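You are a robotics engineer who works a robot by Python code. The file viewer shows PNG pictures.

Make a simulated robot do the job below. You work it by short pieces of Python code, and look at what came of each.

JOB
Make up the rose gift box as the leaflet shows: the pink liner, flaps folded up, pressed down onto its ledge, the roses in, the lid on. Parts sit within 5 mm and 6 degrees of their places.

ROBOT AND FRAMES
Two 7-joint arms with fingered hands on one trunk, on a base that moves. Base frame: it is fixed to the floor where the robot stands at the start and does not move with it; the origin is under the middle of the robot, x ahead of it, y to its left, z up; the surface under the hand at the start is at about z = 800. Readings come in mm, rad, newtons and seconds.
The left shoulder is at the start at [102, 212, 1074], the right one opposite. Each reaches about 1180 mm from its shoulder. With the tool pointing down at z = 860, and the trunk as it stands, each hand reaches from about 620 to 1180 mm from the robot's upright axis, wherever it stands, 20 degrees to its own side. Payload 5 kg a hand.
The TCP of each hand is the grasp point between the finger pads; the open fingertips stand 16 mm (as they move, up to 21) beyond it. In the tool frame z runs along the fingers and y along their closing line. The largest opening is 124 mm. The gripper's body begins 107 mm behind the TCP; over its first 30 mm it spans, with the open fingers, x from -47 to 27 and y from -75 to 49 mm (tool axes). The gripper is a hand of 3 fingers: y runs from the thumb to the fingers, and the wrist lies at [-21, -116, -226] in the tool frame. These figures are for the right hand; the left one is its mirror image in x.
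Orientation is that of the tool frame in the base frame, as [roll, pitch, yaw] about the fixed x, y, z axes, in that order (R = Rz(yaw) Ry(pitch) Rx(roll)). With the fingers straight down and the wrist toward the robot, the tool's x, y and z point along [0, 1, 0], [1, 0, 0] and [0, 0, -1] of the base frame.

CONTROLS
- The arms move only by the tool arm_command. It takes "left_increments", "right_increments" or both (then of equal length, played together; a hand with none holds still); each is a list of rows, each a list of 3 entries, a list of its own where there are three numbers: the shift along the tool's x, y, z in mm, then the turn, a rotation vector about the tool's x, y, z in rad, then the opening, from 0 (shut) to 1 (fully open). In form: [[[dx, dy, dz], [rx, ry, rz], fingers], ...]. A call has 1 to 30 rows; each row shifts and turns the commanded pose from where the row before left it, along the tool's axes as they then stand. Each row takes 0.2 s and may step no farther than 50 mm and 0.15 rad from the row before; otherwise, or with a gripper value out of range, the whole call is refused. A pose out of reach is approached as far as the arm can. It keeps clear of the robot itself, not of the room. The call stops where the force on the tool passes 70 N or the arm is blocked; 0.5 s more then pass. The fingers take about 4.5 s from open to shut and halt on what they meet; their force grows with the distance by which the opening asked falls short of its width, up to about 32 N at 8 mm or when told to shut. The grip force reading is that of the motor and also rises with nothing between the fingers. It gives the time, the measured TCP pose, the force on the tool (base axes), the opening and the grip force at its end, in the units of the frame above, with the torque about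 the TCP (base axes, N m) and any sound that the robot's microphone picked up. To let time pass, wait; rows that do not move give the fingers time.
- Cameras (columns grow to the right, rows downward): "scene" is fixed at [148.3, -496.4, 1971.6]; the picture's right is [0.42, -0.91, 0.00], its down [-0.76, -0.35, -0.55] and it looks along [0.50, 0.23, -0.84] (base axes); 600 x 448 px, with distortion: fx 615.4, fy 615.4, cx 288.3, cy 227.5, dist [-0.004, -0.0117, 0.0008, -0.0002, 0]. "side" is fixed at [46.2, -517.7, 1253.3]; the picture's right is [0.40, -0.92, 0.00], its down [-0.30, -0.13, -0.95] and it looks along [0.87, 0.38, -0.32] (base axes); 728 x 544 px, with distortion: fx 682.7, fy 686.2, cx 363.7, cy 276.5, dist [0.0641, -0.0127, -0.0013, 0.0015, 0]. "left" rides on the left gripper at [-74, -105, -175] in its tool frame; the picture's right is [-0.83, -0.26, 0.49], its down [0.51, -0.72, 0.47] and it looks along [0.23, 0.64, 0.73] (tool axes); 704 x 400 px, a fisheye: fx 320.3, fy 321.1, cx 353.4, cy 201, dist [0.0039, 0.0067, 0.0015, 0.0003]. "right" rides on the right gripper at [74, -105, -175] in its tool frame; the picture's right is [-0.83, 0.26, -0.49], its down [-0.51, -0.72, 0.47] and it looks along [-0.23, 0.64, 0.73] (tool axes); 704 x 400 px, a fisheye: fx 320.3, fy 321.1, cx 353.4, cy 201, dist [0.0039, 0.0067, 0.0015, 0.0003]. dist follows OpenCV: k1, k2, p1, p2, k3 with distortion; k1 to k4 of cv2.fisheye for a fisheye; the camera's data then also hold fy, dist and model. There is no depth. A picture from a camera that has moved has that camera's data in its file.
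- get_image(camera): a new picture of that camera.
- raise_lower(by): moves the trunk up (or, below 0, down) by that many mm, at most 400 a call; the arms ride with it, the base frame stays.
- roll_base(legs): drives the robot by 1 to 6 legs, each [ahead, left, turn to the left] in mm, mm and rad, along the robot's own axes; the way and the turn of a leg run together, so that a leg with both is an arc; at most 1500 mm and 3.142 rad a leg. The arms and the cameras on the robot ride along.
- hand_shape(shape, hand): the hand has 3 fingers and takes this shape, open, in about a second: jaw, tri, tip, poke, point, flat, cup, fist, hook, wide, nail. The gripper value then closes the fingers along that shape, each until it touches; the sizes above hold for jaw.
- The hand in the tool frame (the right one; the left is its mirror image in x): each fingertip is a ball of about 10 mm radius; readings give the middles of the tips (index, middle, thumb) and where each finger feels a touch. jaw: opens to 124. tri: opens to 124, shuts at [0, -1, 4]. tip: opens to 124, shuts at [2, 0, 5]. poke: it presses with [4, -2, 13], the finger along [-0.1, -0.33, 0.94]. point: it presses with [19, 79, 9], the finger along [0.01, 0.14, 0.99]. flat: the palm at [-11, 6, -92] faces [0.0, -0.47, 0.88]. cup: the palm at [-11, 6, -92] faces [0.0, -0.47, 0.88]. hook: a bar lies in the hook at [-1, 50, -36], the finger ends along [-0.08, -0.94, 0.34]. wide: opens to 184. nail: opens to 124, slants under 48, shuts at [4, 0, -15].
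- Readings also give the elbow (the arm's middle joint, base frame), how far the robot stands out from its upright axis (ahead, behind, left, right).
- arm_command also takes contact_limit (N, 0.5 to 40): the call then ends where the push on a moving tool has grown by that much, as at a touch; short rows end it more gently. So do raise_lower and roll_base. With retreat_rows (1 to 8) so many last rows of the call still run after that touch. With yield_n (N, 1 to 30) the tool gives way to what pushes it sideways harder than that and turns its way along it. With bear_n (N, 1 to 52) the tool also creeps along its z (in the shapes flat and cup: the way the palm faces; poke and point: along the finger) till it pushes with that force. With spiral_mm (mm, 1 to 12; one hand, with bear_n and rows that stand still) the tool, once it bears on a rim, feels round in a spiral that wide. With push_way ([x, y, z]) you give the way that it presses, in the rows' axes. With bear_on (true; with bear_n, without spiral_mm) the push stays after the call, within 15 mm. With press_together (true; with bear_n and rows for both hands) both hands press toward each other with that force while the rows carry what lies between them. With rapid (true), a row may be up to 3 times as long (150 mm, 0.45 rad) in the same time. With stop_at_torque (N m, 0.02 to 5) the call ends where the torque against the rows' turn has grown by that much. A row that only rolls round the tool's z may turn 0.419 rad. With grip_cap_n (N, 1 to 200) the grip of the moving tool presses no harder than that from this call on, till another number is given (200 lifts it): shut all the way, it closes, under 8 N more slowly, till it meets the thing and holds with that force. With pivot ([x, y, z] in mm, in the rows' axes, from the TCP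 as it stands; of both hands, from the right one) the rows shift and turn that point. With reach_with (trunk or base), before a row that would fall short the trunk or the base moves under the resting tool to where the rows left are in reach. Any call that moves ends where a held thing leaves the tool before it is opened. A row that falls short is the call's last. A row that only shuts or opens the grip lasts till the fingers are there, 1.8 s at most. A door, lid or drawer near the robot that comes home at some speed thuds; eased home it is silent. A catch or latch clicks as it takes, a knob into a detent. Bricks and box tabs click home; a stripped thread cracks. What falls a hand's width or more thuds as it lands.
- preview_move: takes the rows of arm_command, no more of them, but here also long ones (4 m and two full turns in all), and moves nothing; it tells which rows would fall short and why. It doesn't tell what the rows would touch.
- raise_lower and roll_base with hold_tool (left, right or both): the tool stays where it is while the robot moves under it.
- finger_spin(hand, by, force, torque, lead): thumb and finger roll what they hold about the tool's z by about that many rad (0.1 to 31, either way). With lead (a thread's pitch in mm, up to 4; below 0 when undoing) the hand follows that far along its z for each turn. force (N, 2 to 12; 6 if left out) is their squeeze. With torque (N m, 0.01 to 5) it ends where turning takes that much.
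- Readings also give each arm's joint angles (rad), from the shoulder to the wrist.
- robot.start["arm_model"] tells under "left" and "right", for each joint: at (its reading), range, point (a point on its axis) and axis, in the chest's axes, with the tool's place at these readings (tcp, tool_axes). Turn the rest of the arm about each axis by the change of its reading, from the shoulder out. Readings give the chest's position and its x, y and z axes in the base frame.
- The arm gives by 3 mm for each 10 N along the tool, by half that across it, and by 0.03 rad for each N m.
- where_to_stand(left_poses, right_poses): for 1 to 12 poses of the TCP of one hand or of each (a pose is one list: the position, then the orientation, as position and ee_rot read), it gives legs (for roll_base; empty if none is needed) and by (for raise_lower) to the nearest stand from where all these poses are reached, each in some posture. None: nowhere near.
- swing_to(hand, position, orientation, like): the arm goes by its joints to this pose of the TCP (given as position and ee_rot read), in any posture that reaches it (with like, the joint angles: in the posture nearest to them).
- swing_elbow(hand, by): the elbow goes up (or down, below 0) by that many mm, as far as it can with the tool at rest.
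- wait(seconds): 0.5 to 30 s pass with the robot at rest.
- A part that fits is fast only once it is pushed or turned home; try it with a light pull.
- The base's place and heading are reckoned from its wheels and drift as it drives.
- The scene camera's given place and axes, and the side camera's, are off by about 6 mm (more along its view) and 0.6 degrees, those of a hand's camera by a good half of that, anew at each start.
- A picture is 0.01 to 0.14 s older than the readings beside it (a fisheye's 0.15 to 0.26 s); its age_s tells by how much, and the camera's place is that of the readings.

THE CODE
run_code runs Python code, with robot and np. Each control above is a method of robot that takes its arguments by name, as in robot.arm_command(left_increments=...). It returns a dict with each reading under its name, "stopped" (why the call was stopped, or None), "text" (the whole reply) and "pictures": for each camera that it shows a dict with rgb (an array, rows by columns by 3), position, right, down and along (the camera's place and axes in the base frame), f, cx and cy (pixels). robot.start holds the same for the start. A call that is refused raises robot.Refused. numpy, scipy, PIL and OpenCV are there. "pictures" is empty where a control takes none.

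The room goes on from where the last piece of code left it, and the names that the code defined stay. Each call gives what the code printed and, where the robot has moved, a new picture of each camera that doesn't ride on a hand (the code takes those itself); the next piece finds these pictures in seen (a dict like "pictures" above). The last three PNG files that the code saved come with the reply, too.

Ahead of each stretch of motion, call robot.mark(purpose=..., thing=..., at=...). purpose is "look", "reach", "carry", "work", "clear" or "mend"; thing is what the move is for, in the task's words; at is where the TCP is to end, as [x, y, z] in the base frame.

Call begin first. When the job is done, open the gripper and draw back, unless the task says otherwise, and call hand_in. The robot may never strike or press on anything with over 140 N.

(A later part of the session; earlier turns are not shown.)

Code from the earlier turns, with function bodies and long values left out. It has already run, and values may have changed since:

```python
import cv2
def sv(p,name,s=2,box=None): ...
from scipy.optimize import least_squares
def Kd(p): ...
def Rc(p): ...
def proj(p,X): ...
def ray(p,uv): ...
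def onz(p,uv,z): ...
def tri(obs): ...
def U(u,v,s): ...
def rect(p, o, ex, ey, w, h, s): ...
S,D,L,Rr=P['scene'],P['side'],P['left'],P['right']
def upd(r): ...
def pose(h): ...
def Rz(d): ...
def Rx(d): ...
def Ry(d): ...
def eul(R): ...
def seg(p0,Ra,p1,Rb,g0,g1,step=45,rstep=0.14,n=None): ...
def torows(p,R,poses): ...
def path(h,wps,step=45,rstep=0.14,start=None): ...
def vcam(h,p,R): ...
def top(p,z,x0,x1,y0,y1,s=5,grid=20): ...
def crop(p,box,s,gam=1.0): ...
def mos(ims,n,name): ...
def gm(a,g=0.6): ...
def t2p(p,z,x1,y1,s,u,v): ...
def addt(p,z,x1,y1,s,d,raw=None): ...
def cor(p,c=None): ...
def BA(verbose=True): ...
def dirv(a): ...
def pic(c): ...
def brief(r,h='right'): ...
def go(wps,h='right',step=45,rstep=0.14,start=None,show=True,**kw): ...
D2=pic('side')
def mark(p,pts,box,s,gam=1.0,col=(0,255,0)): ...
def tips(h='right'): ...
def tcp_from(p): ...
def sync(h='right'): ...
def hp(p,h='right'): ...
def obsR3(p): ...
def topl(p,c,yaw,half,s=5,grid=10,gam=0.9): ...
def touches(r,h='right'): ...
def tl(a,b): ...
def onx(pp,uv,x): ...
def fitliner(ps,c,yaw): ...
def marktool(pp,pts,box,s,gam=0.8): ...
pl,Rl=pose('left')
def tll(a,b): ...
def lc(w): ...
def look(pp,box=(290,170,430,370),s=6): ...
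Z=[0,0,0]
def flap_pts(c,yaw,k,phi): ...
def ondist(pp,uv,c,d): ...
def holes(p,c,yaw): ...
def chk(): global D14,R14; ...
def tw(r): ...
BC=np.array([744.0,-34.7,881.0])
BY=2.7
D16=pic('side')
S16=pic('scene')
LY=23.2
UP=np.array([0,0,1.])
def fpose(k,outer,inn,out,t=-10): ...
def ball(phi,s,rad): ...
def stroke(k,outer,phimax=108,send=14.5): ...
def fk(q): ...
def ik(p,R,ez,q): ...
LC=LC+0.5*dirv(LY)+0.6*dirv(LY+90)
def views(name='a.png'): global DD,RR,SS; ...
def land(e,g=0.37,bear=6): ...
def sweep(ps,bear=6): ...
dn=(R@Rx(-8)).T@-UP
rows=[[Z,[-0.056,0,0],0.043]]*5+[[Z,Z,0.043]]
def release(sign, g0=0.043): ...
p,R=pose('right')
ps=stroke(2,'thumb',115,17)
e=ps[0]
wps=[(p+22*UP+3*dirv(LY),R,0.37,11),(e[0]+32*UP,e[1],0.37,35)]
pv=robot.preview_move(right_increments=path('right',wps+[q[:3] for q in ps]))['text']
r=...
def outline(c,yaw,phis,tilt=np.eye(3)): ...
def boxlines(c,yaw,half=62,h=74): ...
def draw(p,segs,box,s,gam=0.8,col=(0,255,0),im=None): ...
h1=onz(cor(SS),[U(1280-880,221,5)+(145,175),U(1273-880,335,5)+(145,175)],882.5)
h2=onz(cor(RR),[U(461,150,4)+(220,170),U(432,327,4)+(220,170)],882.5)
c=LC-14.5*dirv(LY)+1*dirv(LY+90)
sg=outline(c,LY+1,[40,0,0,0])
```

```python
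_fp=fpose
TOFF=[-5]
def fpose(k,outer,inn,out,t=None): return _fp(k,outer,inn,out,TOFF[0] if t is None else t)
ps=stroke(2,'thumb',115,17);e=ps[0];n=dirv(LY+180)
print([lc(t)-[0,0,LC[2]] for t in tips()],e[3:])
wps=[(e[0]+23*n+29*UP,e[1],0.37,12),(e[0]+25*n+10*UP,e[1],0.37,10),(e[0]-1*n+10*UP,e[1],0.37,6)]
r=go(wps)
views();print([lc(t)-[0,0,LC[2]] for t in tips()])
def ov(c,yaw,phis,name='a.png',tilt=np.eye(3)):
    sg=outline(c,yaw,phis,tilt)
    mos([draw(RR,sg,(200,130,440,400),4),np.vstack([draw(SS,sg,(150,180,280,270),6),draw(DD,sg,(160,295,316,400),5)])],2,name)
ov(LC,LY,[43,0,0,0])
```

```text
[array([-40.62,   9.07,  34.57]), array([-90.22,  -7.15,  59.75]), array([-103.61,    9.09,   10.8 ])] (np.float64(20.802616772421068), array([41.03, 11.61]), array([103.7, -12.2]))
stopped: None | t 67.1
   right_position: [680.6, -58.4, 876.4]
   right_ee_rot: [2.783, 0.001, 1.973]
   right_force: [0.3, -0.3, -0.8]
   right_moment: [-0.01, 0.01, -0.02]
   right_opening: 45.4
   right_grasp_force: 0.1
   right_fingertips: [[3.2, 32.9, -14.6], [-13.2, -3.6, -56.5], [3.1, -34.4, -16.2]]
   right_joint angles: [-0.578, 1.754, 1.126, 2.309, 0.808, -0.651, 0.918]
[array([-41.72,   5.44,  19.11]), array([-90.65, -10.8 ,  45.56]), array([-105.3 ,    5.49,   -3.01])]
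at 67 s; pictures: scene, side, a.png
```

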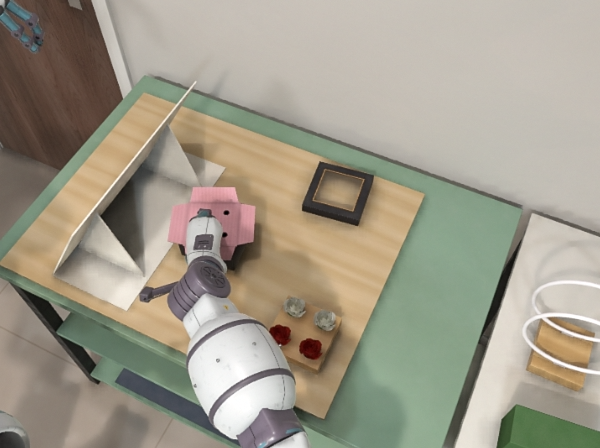

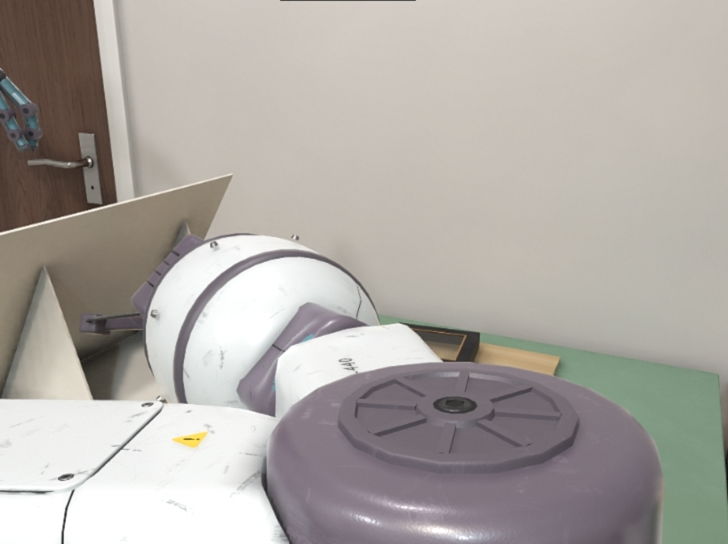

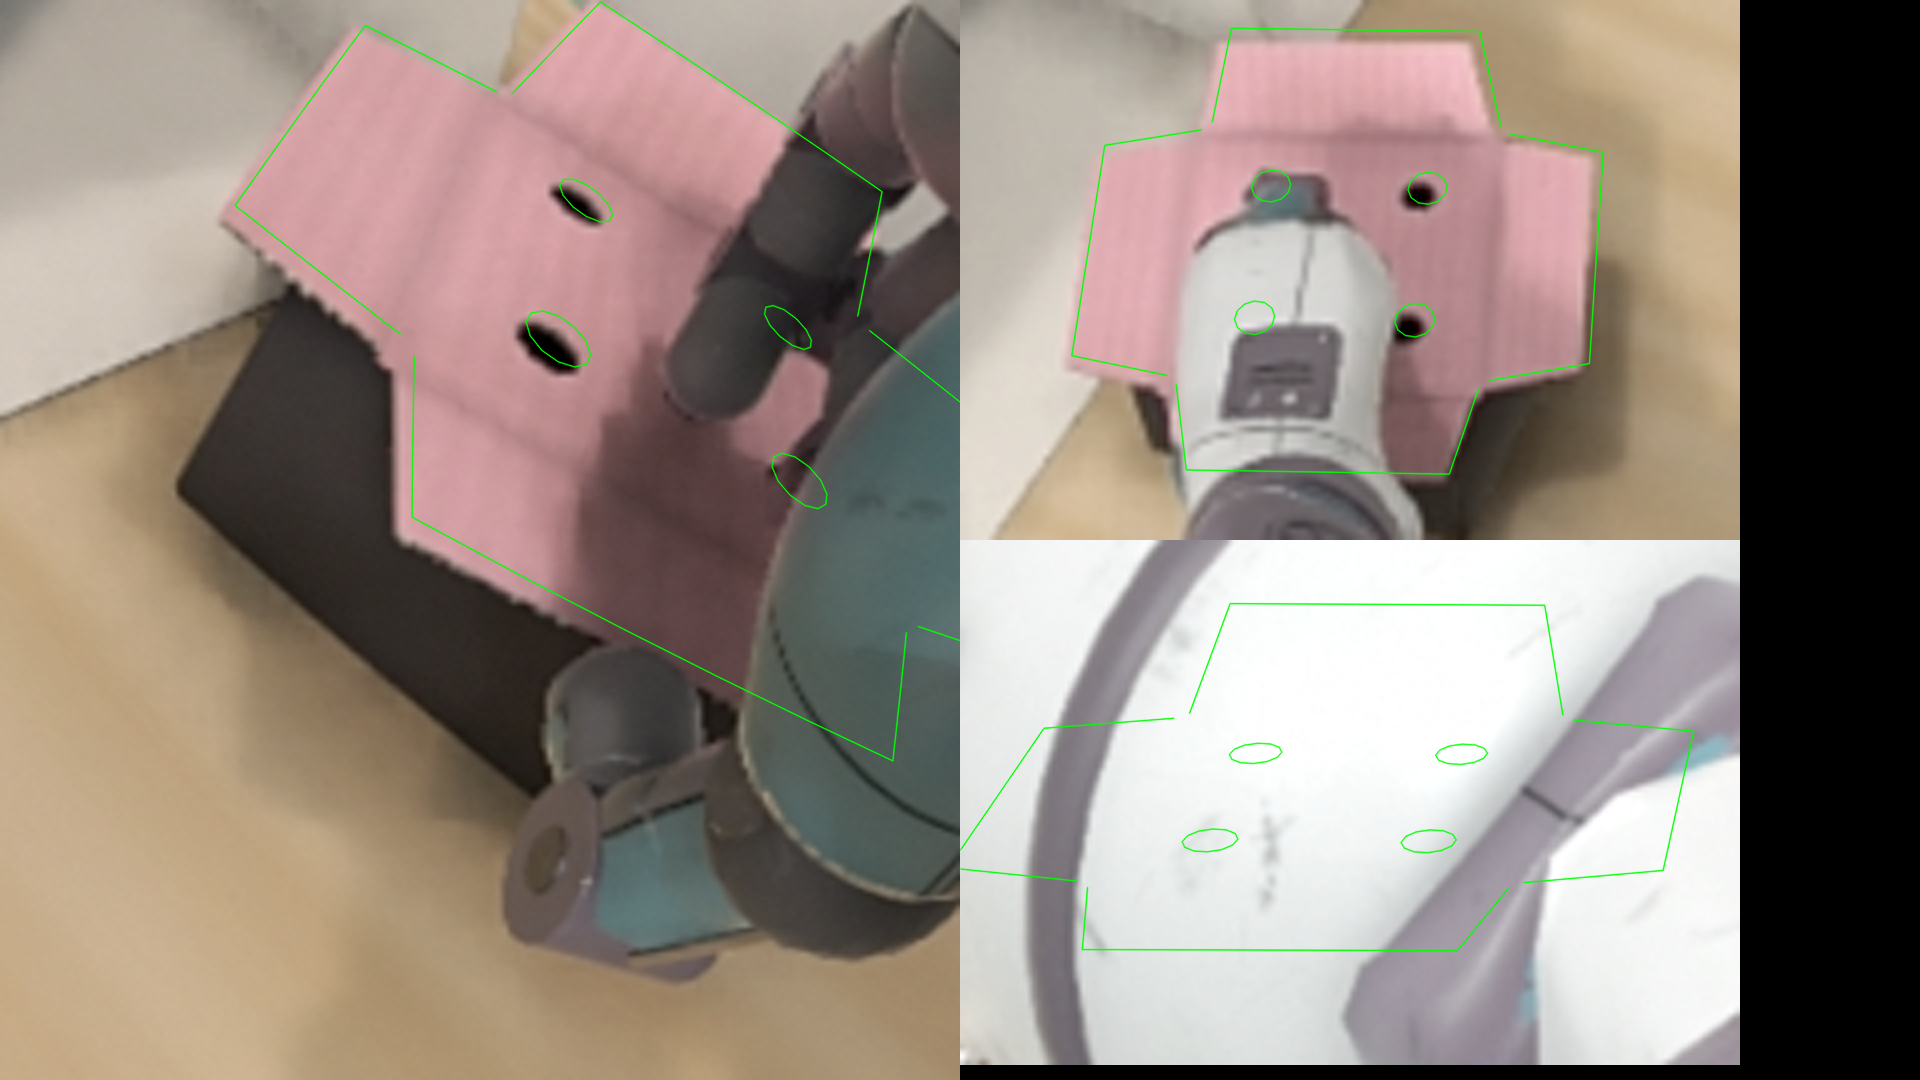

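```python
LC0=LC.copy()
LC=LC0-3.5*dirv(LY)+2.5*dirv(LY+90)
ps=stroke(2,'thumb',120,18.5);e=ps[0]
print([(round(q[3]),round(q[2],2)) for q in ps])
robot.mark(purpose='work',thing='pink liner, near flap',at=ps[-1][0].tolist())
pv=robot.preview_move(right_increments=path('right',[q[:3] for q in ps]))['text'];print(pv)
if pv.startswith('every'):
    r=land(e);print([lc(t)-[0,0,LC[2]] for t in tips()])
    if not r['stopped'] and r.get('right_touch') and r['right_touch'][0] and abs(pose('right')[0][2]-ps[0][0][2])<3.5:
        r=sweep(ps)
views();print([lc(t)-[0,0,LC[2]] for t in tips()]);ov(LC,LY,[40,0,120,0])
```

```text
[(21, np.float64(0.37)), (22, np.float64(0.33)), (24, np.float64(0.29)), (24, np.float64(0.26)), (20, np.float64(0.22)), (14, np.float64(0.21)), (7, np.float64(0.2)), (1, np.float64(0.19)), (-4, np.float64(0.18)), (-9, np.float64(0.16)), (-13, np.float64(0.14)), (-17, np.float64(0.11)), (-21, np.float64(0.09)), (-23, np.float64(0.06)), (-26, np.float64(0.03))]
every row is in reach
right fingertips at the last pose, as now bent (base frame): [[723.0, -35.0, 884.0], [716.0, -56.0, 938.0], [668.0, -59.0, 914.0]]
stopped: None | t 68.8
   right_position: [678.4, -56.7, 869.4]
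   right_ee_rot: [2.773, -0.001, 1.974]
   right_force: [0.7, 0.9, 9.6]
   right_mean force: [0.66, 0.22, 8.39]
   right_moment: [0.19, -0.17, 0.02]
   right_opening: 46.8
   right_grasp_force: 0.0
   right_fingertips: [[2.7, 33.5, -14.4], [-13.2, -3.6, -56.5], [3.1, -34.4, -16.2]]
   right_touch: [[8.5, 29.6, -2.8], -, -]
   right_joint angles: [-0.595, 1.749, 1.115, 2.32, 0.752, -0.637, 0.956]
[array([-39.2 ,   4.85,  12.41]), array([-89.  , -11.  ,  38.29]), array([-103.19,    5.38,  -10.38])]
stopped: None | t 72.3
   right_position: [695.9, -50.3, 887.5]
   right_ee_rot: [-2.716, -0.005, 1.973]
   right_force: [3.2, -2.0, 13.2]
   right_moment: [0.21, -0.4, -0.11]
   right_opening: 7.5
   right_grasp_force: 7.9
   right_fingertips: [[6.3, 10.9, -17.0], [-12.9, -3.4, -70.7], [3.3, -11.6, -17.2]]
   right_touch: [[4.8, 33.9, -10.6], -, [-2.0, -3.7, -6.8]]
   right_joint angles: [-0.421, 2.203, 1.054, 1.887, 1.726, -1.197, 0.469]
[array([-29.7 ,   7.4 ,  16.01]), array([-20.6 , -12.1 ,  70.73]), array([-50.11,   4.41,  25.47])]
at 73 s; pictures: scene, side, a.png
```

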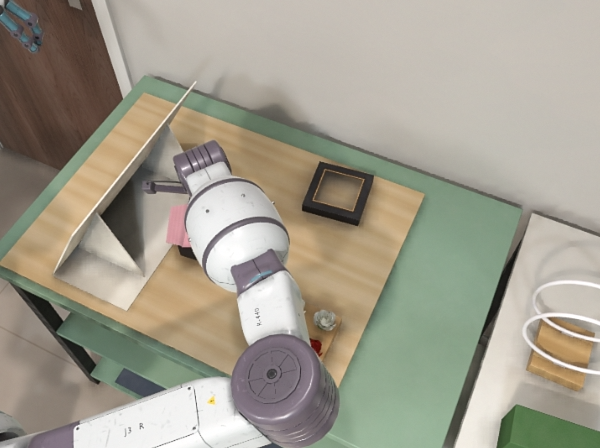

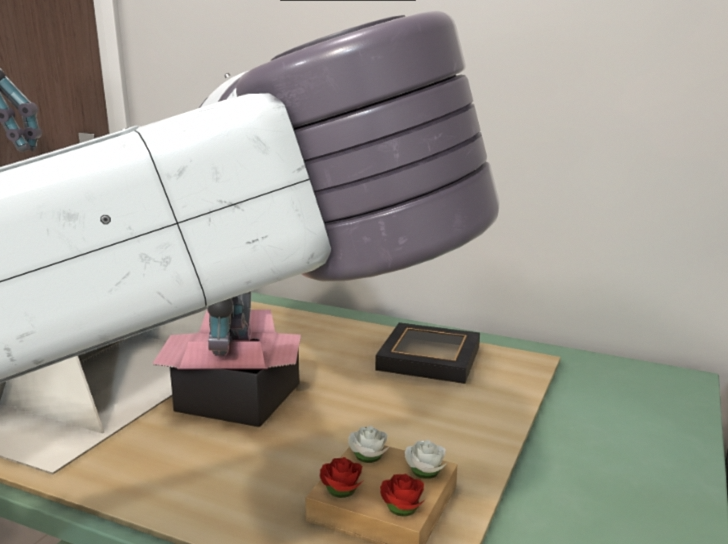

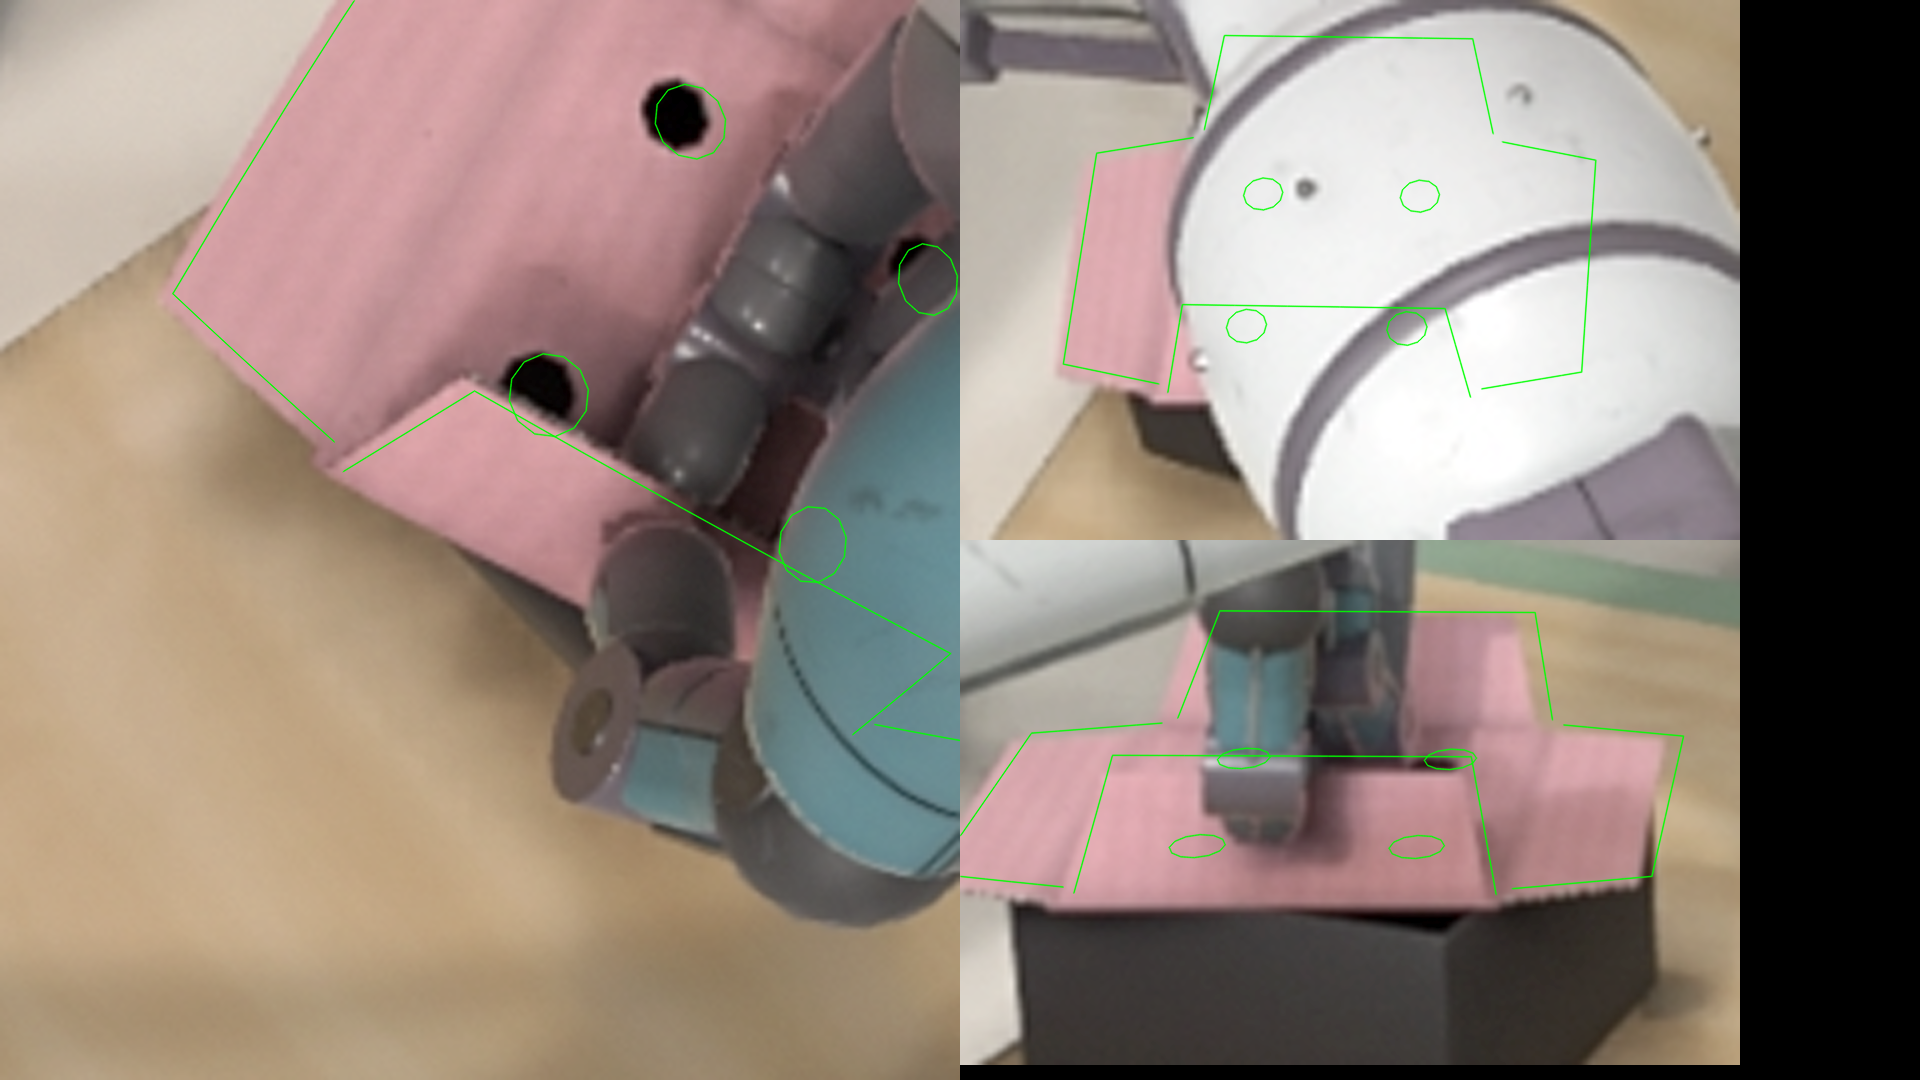

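```python
def stroke(k,outer,phimax=118,send=None):
    rad=9.7 if outer=='index' else 11.2
    outs=[np.array(o) for o in((93+rad,-rad-1),(88.5+rad,-rad-1),(84+rad,-rad-0.5),(80+rad,-rad+2))]
    for phi in np.linspace(13,phimax,11):
        s=np.interp(phi,[13,60,90,118],[30.5,30,27,24]) if outer=='index' else np.interp(phi,[13,phimax],[29,send])
        outs.append(ball(phi,s,rad))
    ps=[]
    for o in outs:
        tilt=20
        for it in range(30):
            a=np.radians(tilt)
            if outer=='index': inn=np.array([36.3+0.19*tilt,max(11.3,10*np.cos(a)+8.5*np.sin(a),12-25.5*np.sin(a)-5.3*np.cos(a))])
            else:
                b=np.radians(28-tilt);inn=np.array([42.5-11.7*np.sin(b),max(9.9,11.7*np.cos(b),10-19*np.sin(a)-3*np.cos(a))])
            tilt=0.5*tilt+0.5*np.degrees(np.arctan2(inn[1]-o[1],o[0]-inn[0]))
        ps.append(fpose(k,outer,inn,o)+(tilt,inn,o))
    return ps
robot.mark(purpose='clear',thing='pink liner, near flap',at=(pose('right')[0]+[-10,-4,35]).tolist())
r=release(-1,0.03)
p,R=pose('right')
ps=stroke(1,'index');e=ps[0];print([(round(q[3]),round(float(q[2]),2)) for q in ps])
robot.mark(purpose='reach',thing='pink liner, left flap',at=e[0].tolist())
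wps=[(p+30*UP,R,0.37,15),(e[0]+52*UP,e[1]@Rx(-14),0.37,35)]
pv=robot.preview_move(right_increments=path('right',wps+[q[:3] for q in ps[::7]]))['text'];print(pv)
if pv.startswith('every'): r=go(wps)
views();ov(LC,LY,[40,0,40,0]);sv(SS,'b.png',4,(100,80,320,290))
```

```text
stopped: None | t 73.9
   right_position: [686.4, -54.1, 889.7]
   right_ee_rot: [-2.707, -0.003, 1.98]
   right_force: [-4.1, -1.4, 13.6]
   right_moment: [0.31, -0.53, 0.01]
   right_opening: 27.9
   right_grasp_force: 1.0
   right_fingertips: [[5.0, 19.6, -17.3], [-13.2, -4.1, -60.0], [3.2, -25.5, -15.1]]
   right_touch: [[2.9, 44.2, -12.2], -, -]
   right_joint angles: [-0.407, 2.185, 1.049, 1.909, 1.73, -1.208, 0.469]
[(20, 0.37), (22, 0.33), (23, 0.29), (22, 0.25), (18, 0.24), (11, 0.23), (4, 0.23), (-2, 0.22), (-8, 0.21), (-12, 0.19), (-15, 0.15), (-18, 0.12), (-20, 0.08), (-21, 0.05), (-22, 0.01)]
every row is in reach
right fingertips at the last pose, as now bent (base frame): [[716.0, 25.0, 905.0], [749.0, -5.0, 936.0], [734.0, -14.0, 887.0]]
stopped: None | t 77.2
   right_position: [721.3, 29.6, 912.2]
   right_ee_rot: [-3.04, -0.011, -2.736]
   right_force: [0.3, -0.3, -1.0]
   right_moment: [0.01, 0.04, 0.01]
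   right_opening: 45.6
   right_grasp_force: 0.1
   right_fingertips: [[2.0, 33.4, -14.6], [-13.0, -3.9, -57.3], [1.4, -33.1, -15.2]]
   right_joint angles: [-0.691, 2.32, 1.396, 1.641, 2.241, -1.368, -1.227]
at 77 s; pictures: scene, side, a.png, b.png
```

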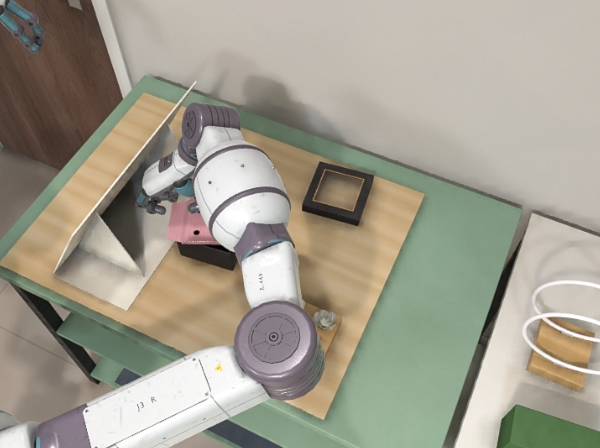

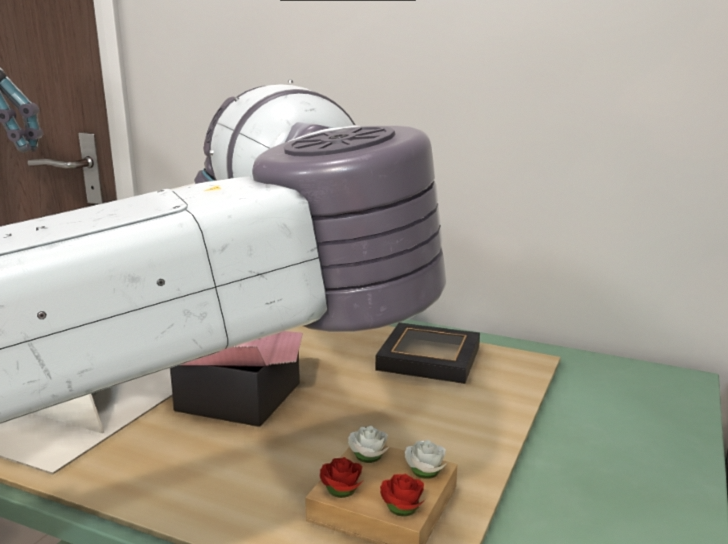

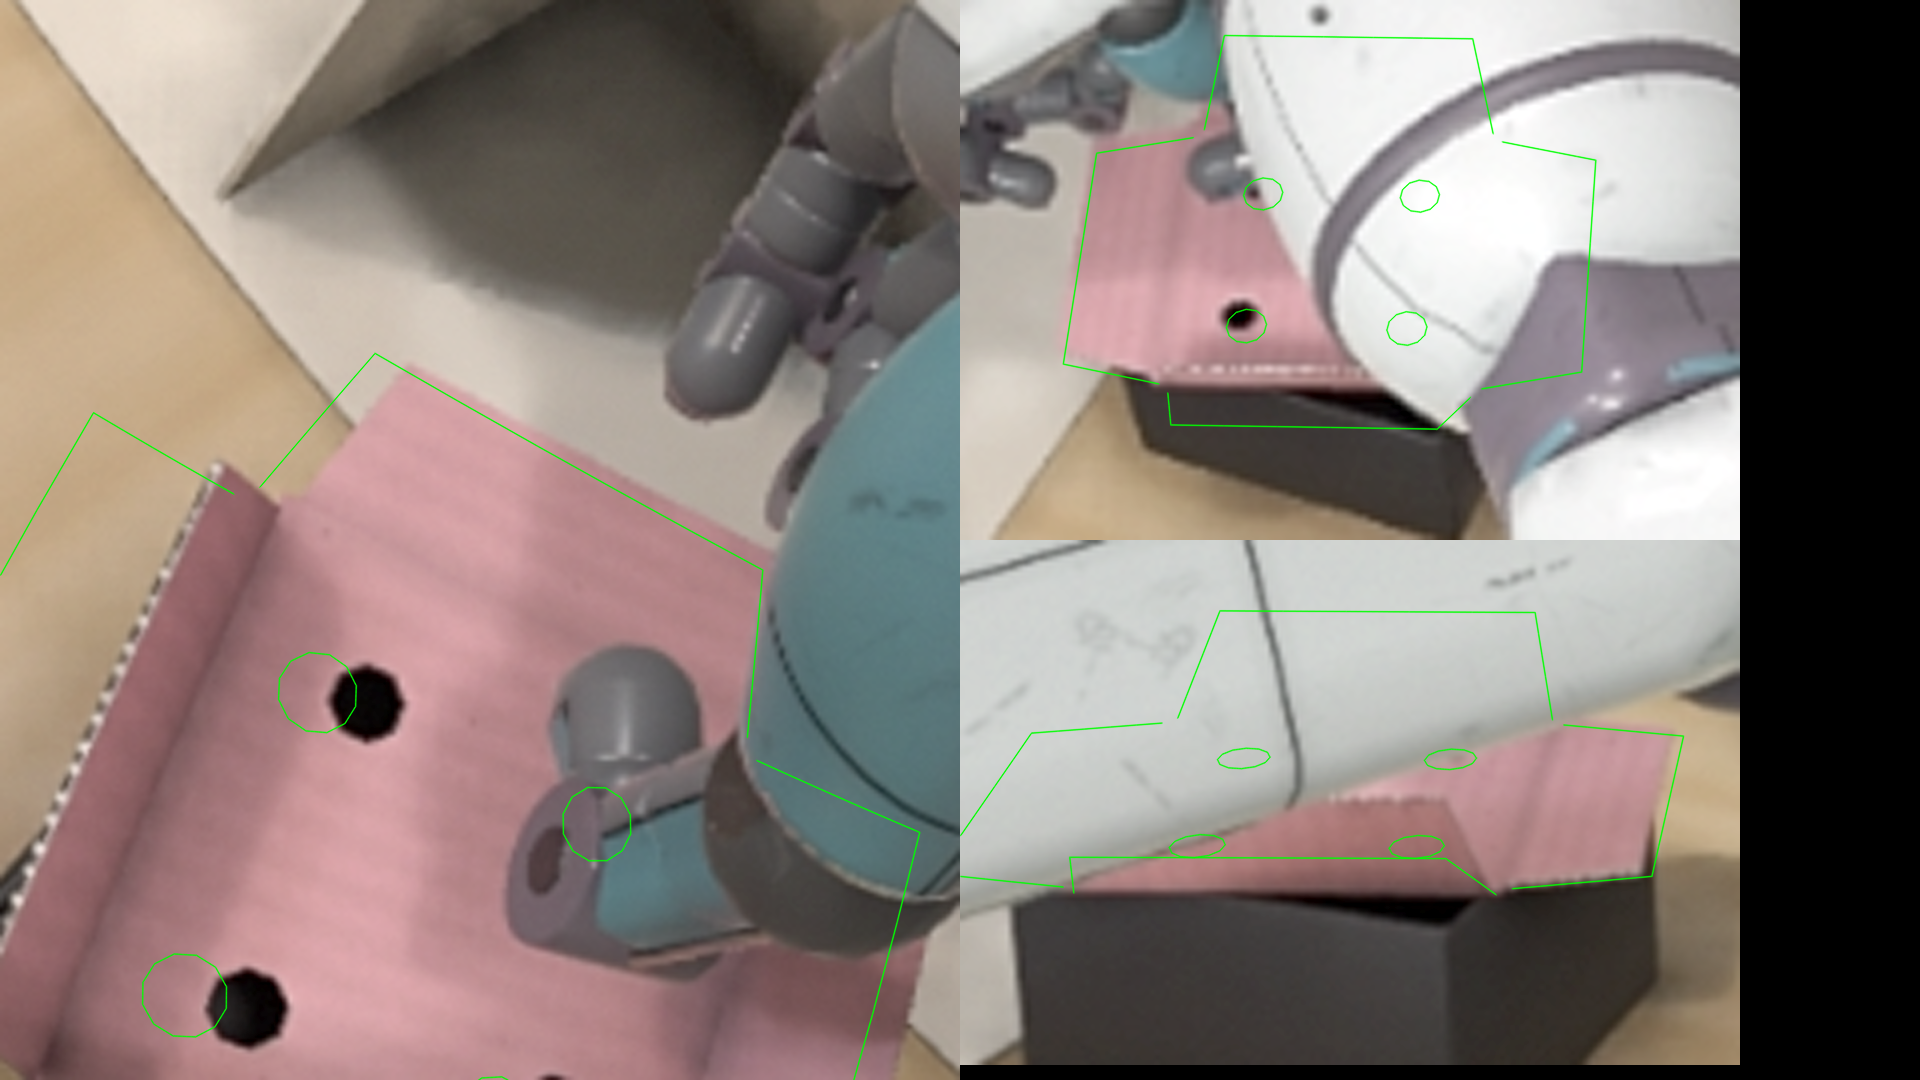

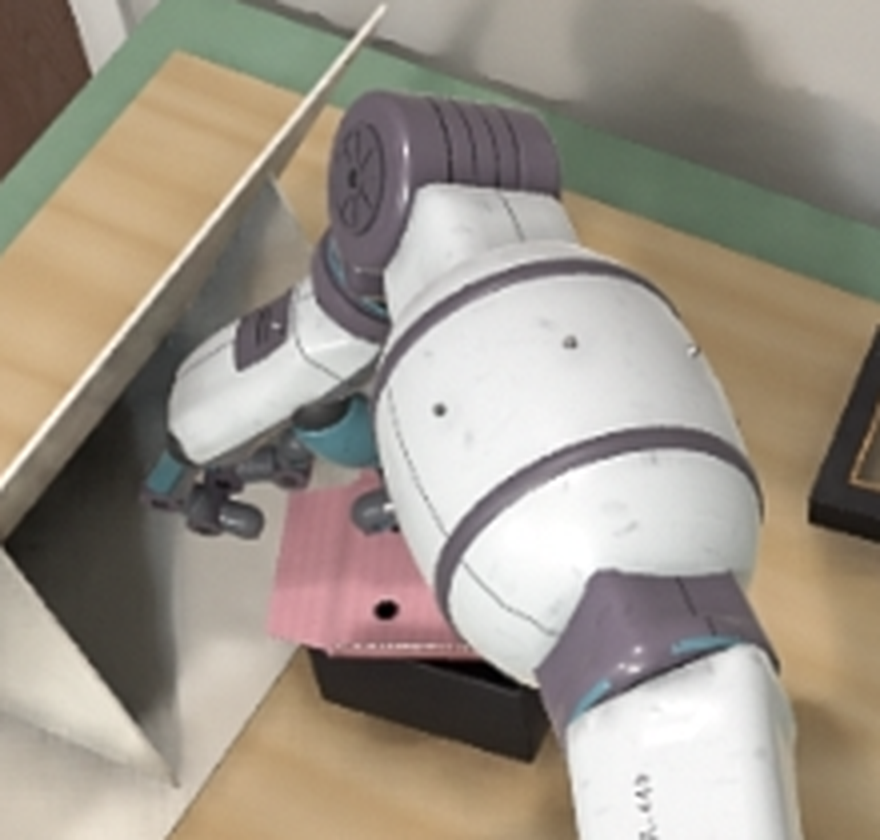

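```python
from scipy.ndimage import map_coordinates
def dholes(p,c,yaw):
    c=np.array(c,float);s=4;half=56
    ex=dirv(yaw);ey=dirv(yaw+90)
    im=rect(cor(p),c+half*ex+half*ey,-ey,-ex,2*half,2*half,s).astype(float)
    m=(im[...,0]<62).astype(np.uint8)
    n,lab,st,cen=cv2.connectedComponentsWithStats(m);out=[]
    for i in range(1,n):
        a=st[i,4]/s/s
        if (95 if p['name']=='right' else 60)<a<175 and abs(st[i,2]-st[i,3])<9 and max(st[i,2],st[i,3])<64: out.append((half-cen[i][1]/s,half-cen[i][0]/s,a))
    return out
holes=dholes
def fitbox(ps,c,yaw,edges,half=62,rng=4):
    # edges: (side k, 'b' bottom edge) or (corner k,'v' vertical edge); silhouette dark box against light ground
    obs=[]
    def pt(c,yaw,e,u):
        k,kind=e;a=c+half*1.41421*dirv(yaw+45+90*k);b=c+half*1.41421*dirv(yaw+135+90*k)
        if kind=='b': return a+(b-a)*u-73.6*UP
        if kind=='t': return a+(b-a)*u
        return a-73.6*u*UP
    for p in ps:
        cp=cor(p);g=(p['rgb'].astype(float).mean(2))
        cen=proj(cp,c-37*UP)[0]
        for e in edges:
            for u in np.linspace(.08,.92,22 if e[1]!='v' else 12):
                uv=proj(cp,pt(c,yaw,e,u))[0];t=proj(cp,pt(c,yaw,e,u+.01))[0]-uv;t/=np.linalg.norm(t);n=np.array([-t[1],t[0]])
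                if n@(uv-cen)<0:n=-n
                ss=np.arange(-rng-2,rng+2.01,.25);v=map_coordinates(g,[uv[1]+ss*n[1],uv[0]+ss*n[0]],order=1)
                d=np.gradient(v);i=d[8:-8].argmax()+8
                if v[i-8]<70 and v[i+8]-v[i-8]>35:
                    w=np.clip(d[i-4:i+5],0,None);obs.append((cp,e,u,uv+n*(ss[i-4:i+5]@w/w.sum()),n))
    f=lambda x:np.array([(proj(cp,pt(c+[x[0],x[1],0],yaw+x[2],e,u))[0]-q)@n for cp,e,u,q,n in obs])
    s=least_squares(f,[0,0,0],loss='cauchy',f_scale=0.5)
    return c+[s.x[0],s.x[1],0],yaw+s.x[2],len(obs),np.median(np.abs(s.fun))
EE=[(1,'b'),(2,'b'),(1,'v'),(3,'v')]
print('start',fitbox([S,D],BC,BY,EE));print('before',fitbox([S16,D16],BC,BY,EE))
print('now',fitbox([SS,DD],BC+[3,-2,0],BY,EE))
print(fitliner([RR],LC,LY),LC)
print(fitliner([SS],LC,LY))
```

```text
start (array([743.61, -35.59, 881.  ]), np.float64(2.5084606574833566), 136, np.float64(0.0910826701085353))
before (array([743.55, -34.13, 881.  ]), np.float64(2.7883192231159057), 36, np.float64(0.0691680611554028))
now (array([744.55, -34.24, 881.  ]), np.float64(5.178679871748351), 95, np.float64(0.1264397448256723))
[[-17.98 -25.99 122.81]
 [-19.59  30.37 119.88]]
(array([746.68, -26.59, 882.5 ]), np.float64(24.83750689346971)) [739.26 -33.03 882.5 ]
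[[-23.95  31.06  75.5 ]]
(array([741.97, -28.69, 882.5 ]), np.float64(23.2))
at 77 s; pictures: none, as the robot has not moved
```

```python
t,Rr_=tcp_from(RR['orig']);print(t-RR['tcp'][0])
print(fitliner([RR['orig']],LC,LY))
mos([mark(SS,tips(),(130,180,220,260),10,0.8),topl(RR,[746.7,-26.6,882.5],24.8,100,4)],2,'a.png')
```

```text
[ 0.18 -0.87  0.39]
[[-18.02 -26.95 123.12]
 [-19.64  29.53 120.44]]
(array([746.99, -27.43, 882.5 ]), np.float64(24.841028420593766))
at 77 s; pictures: a.png
```

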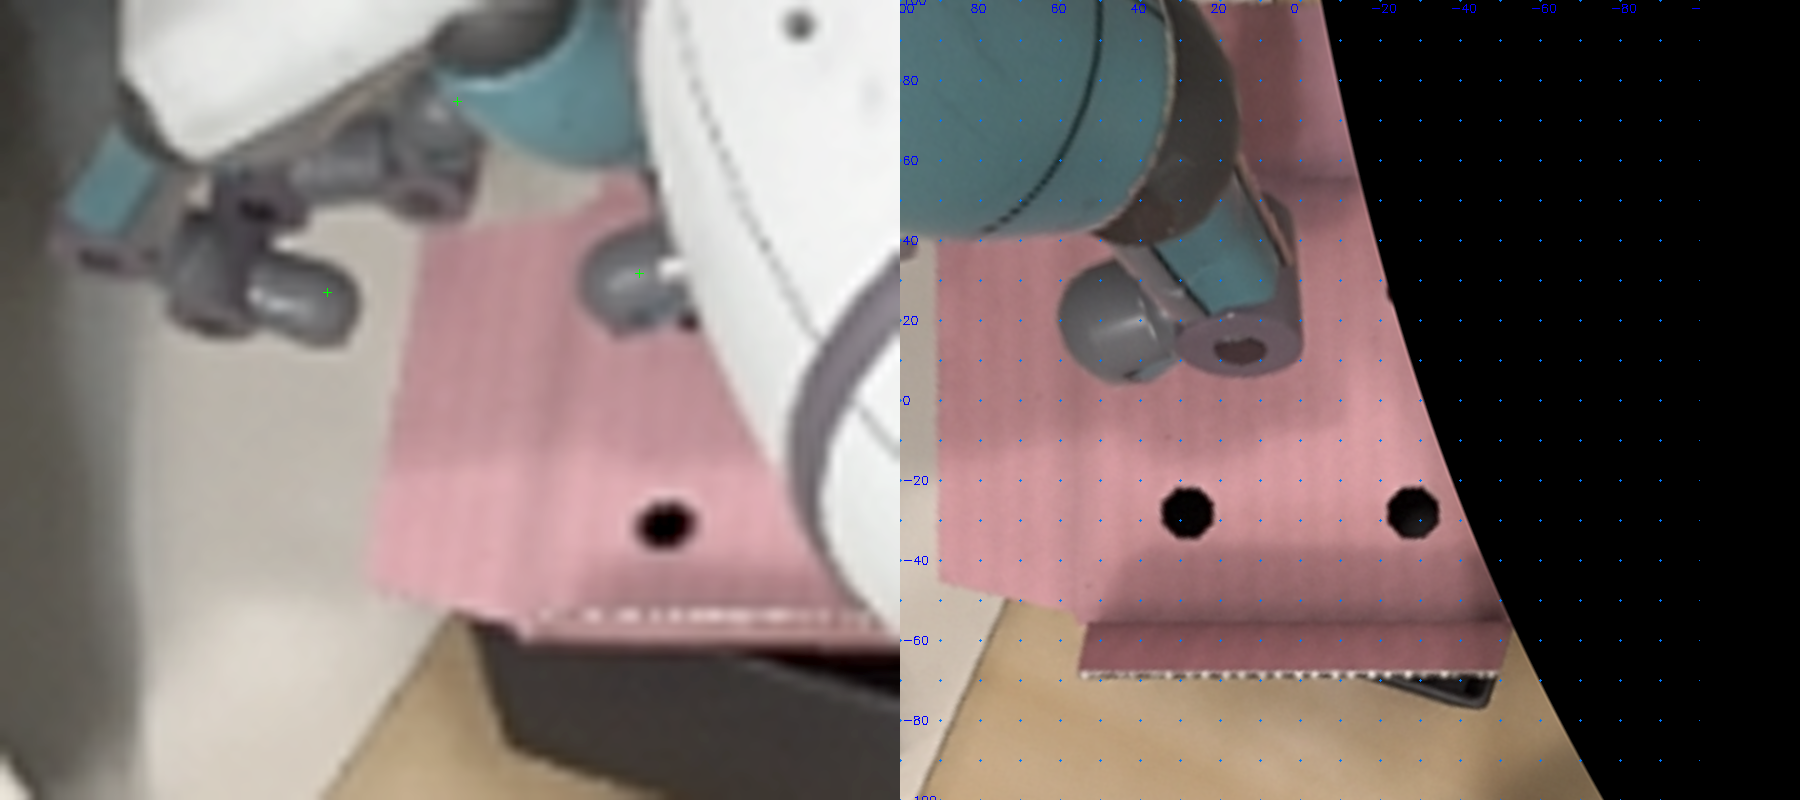

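```python
LC=np.array([746.5,-27.0,882.3]);LY=24.8
cD=cor(D2);o=Rl.T@(cD['position']-pl);HB=[]
for uv in((135,58),(205,85),(240,150),(250,190),(430,315),(600,440),(700,570),(820,690)):
    v=Rl.T@ray(cD,U(uv[0],uv[1],6))[0];q=o+v*(15-o[0])/v[0];HB.append(q*[-1,1,1])
print(np.array(HB))
pts=[[x,q[1],q[2]] for q in HB for x in(-40,-15,15)]+[[x,-116+45*np.cos(a),-226+45*np.sin(a)] for a in np.linspace(0,6.28,16) for x in(-68,26)]
pts+=[list((np.array(pts[9+i])+pts[12+i])/2) for i in range(3)]
pts=np.array(pts)
def clr(p,R):
    w=p+pts@R.T;a=np.array([86+ (932-740)*0.02,1073.]);b=np.array([228,807.]);u=(b-a)/np.linalg.norm(b-a)
    d=w[:,1:]-a;s=np.clip(d@u,0,300);return np.linalg.norm(d-s[:,None]*u,axis=1).min().round(1)
ps=stroke(1,'index');e=ps[0]
print(clr(*pose('right')),clr(e[0]+26*UP,e[1]@Rx(-5)),clr(e[0]+26*UP,e[1]),[clr(q[0],q[1]) for q in ps])
```

```text
[[ -15.    -57.09 -196.2 ]
 [ -15.    -41.5  -190.54]
 [ -15.    -35.6  -176.33]
 [ -15.    -34.7  -167.46]
 [ -15.      4.27 -139.85]
 [ -15.     41.68 -111.55]
 [ -15.     62.4   -81.2 ]
 [ -15.     88.93  -52.63]]
17.1 14.7 11.0 [np.float64(16.5), np.float64(14.4), np.float64(12.8), np.float64(16.0), np.float64(26.0), np.float64(32.8), np.float64(31.9), np.float64(30.6), np.float64(30.8), np.float64(32.0), np.float64(33.7), np.float64(35.9), np.float64(38.3), np.float64(40.7), np.float64(43.0)]
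at 77 s; pictures: none, as the robot has not moved
```

```python
def tl_(): print([lc(t)-[0,0,LC[2]] for t in tips()[[0,2]]])
def dofold(ps,k,inner,name):
    e=ps[0];n=dirv(LY+90*k);sg=-1 if inner==2 else 1
    wps=[(e[0]+26*UP+2*n,e[1]@Rx(5*sg),0.37,14),(e[0]+4*UP+1.5*n,e[1],0.37,9)]
    pv=robot.preview_move(right_increments=path('right',wps+[q[:3] for q in ps[1:]]))['text']
    if not pv.startswith('every'): print(pv);return
    r=go(wps,rstep=0.1);tl_()
    if r['stopped']: return
    robot.mark(purpose='work',thing='pink liner, '+name,at=ps[-1][0].tolist())
    r=land(e);tl_()
    if not r['stopped'] and r.get('right_touch') and r['right_touch'][inner] and abs(pose('right')[0][2]-e[0][2])<4:
        r=sweep(ps);tl_()
dofold(ps,1,2,'left flap')
views();ov(LC,LY,[40,118,77,0])
```

```text
stopped: None | t 78.6
   right_position: [724.6, 38.7, 874.1]
   right_ee_rot: [-2.785, -0.006, -2.714]
   right_force: [0.4, 0.1, -0.5]
   right_moment: [0.0, -0.02, 0.03]
   right_opening: 45.6
   right_grasp_force: 0.1
   right_fingertips: [[2.0, 33.4, -14.6], [-13.0, -3.9, -57.3], [1.4, -33.1, -15.2]]
   right_joint angles: [-0.644, 2.4, 1.292, 1.71, 2.03, -1.332, -1.117]
[array([  5.88, 105.23,  -6.17]), array([ 6.3 , 43.12, 17.61])]
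stopped: None | t 79.7
   right_position: [725.4, 37.0, 866.5]
   right_ee_rot: [-2.781, 0.007, -2.704]
   right_force: [0.6, 0.6, 7.2]
   right_mean force: [-0.28, 0.2, 7.52]
   right_moment: [-0.12, -0.07, -0.03]
   right_opening: 46.1
   right_grasp_force: 0.0
   right_fingertips: [[2.0, 33.4, -14.6], [-13.0, -3.9, -57.3], [3.3, -32.6, -17.0]]
   right_touch: [-, -, [-2.8, -24.4, -7.0]]
   right_joint angles: [-0.649, 2.395, 1.286, 1.717, 2.016, -1.316, -1.129]
[array([  5.5 , 103.34, -13.94]), array([ 4.32, 42.43, 11.59])]
stopped: None | t 83.2
   right_position: [733.2, 21.2, 882.9]
   right_ee_rot: [2.766, 0.009, -2.705]
   right_force: [0.3, 1.6, 10.9]
   right_moment: [-0.19, -0.09, 0.01]
   right_opening: 3.6
   right_grasp_force: 8.1
   right_fingertips: [[5.1, 11.1, -15.1], [-12.9, -2.7, -71.0], [3.6, -7.1, -19.1]]
   right_touch: [[1.0, 4.5, -8.2], -, [0.3, -37.8, -12.6]]
   right_joint angles: [-0.906, 2.281, 1.491, 1.433, 2.616, -1.419, -1.557]
[array([ 2.86, 54.1 , 18.67]), array([ 4.46, 35.71, 15.73])]
at 83 s; pictures: scene, side, a.png
```

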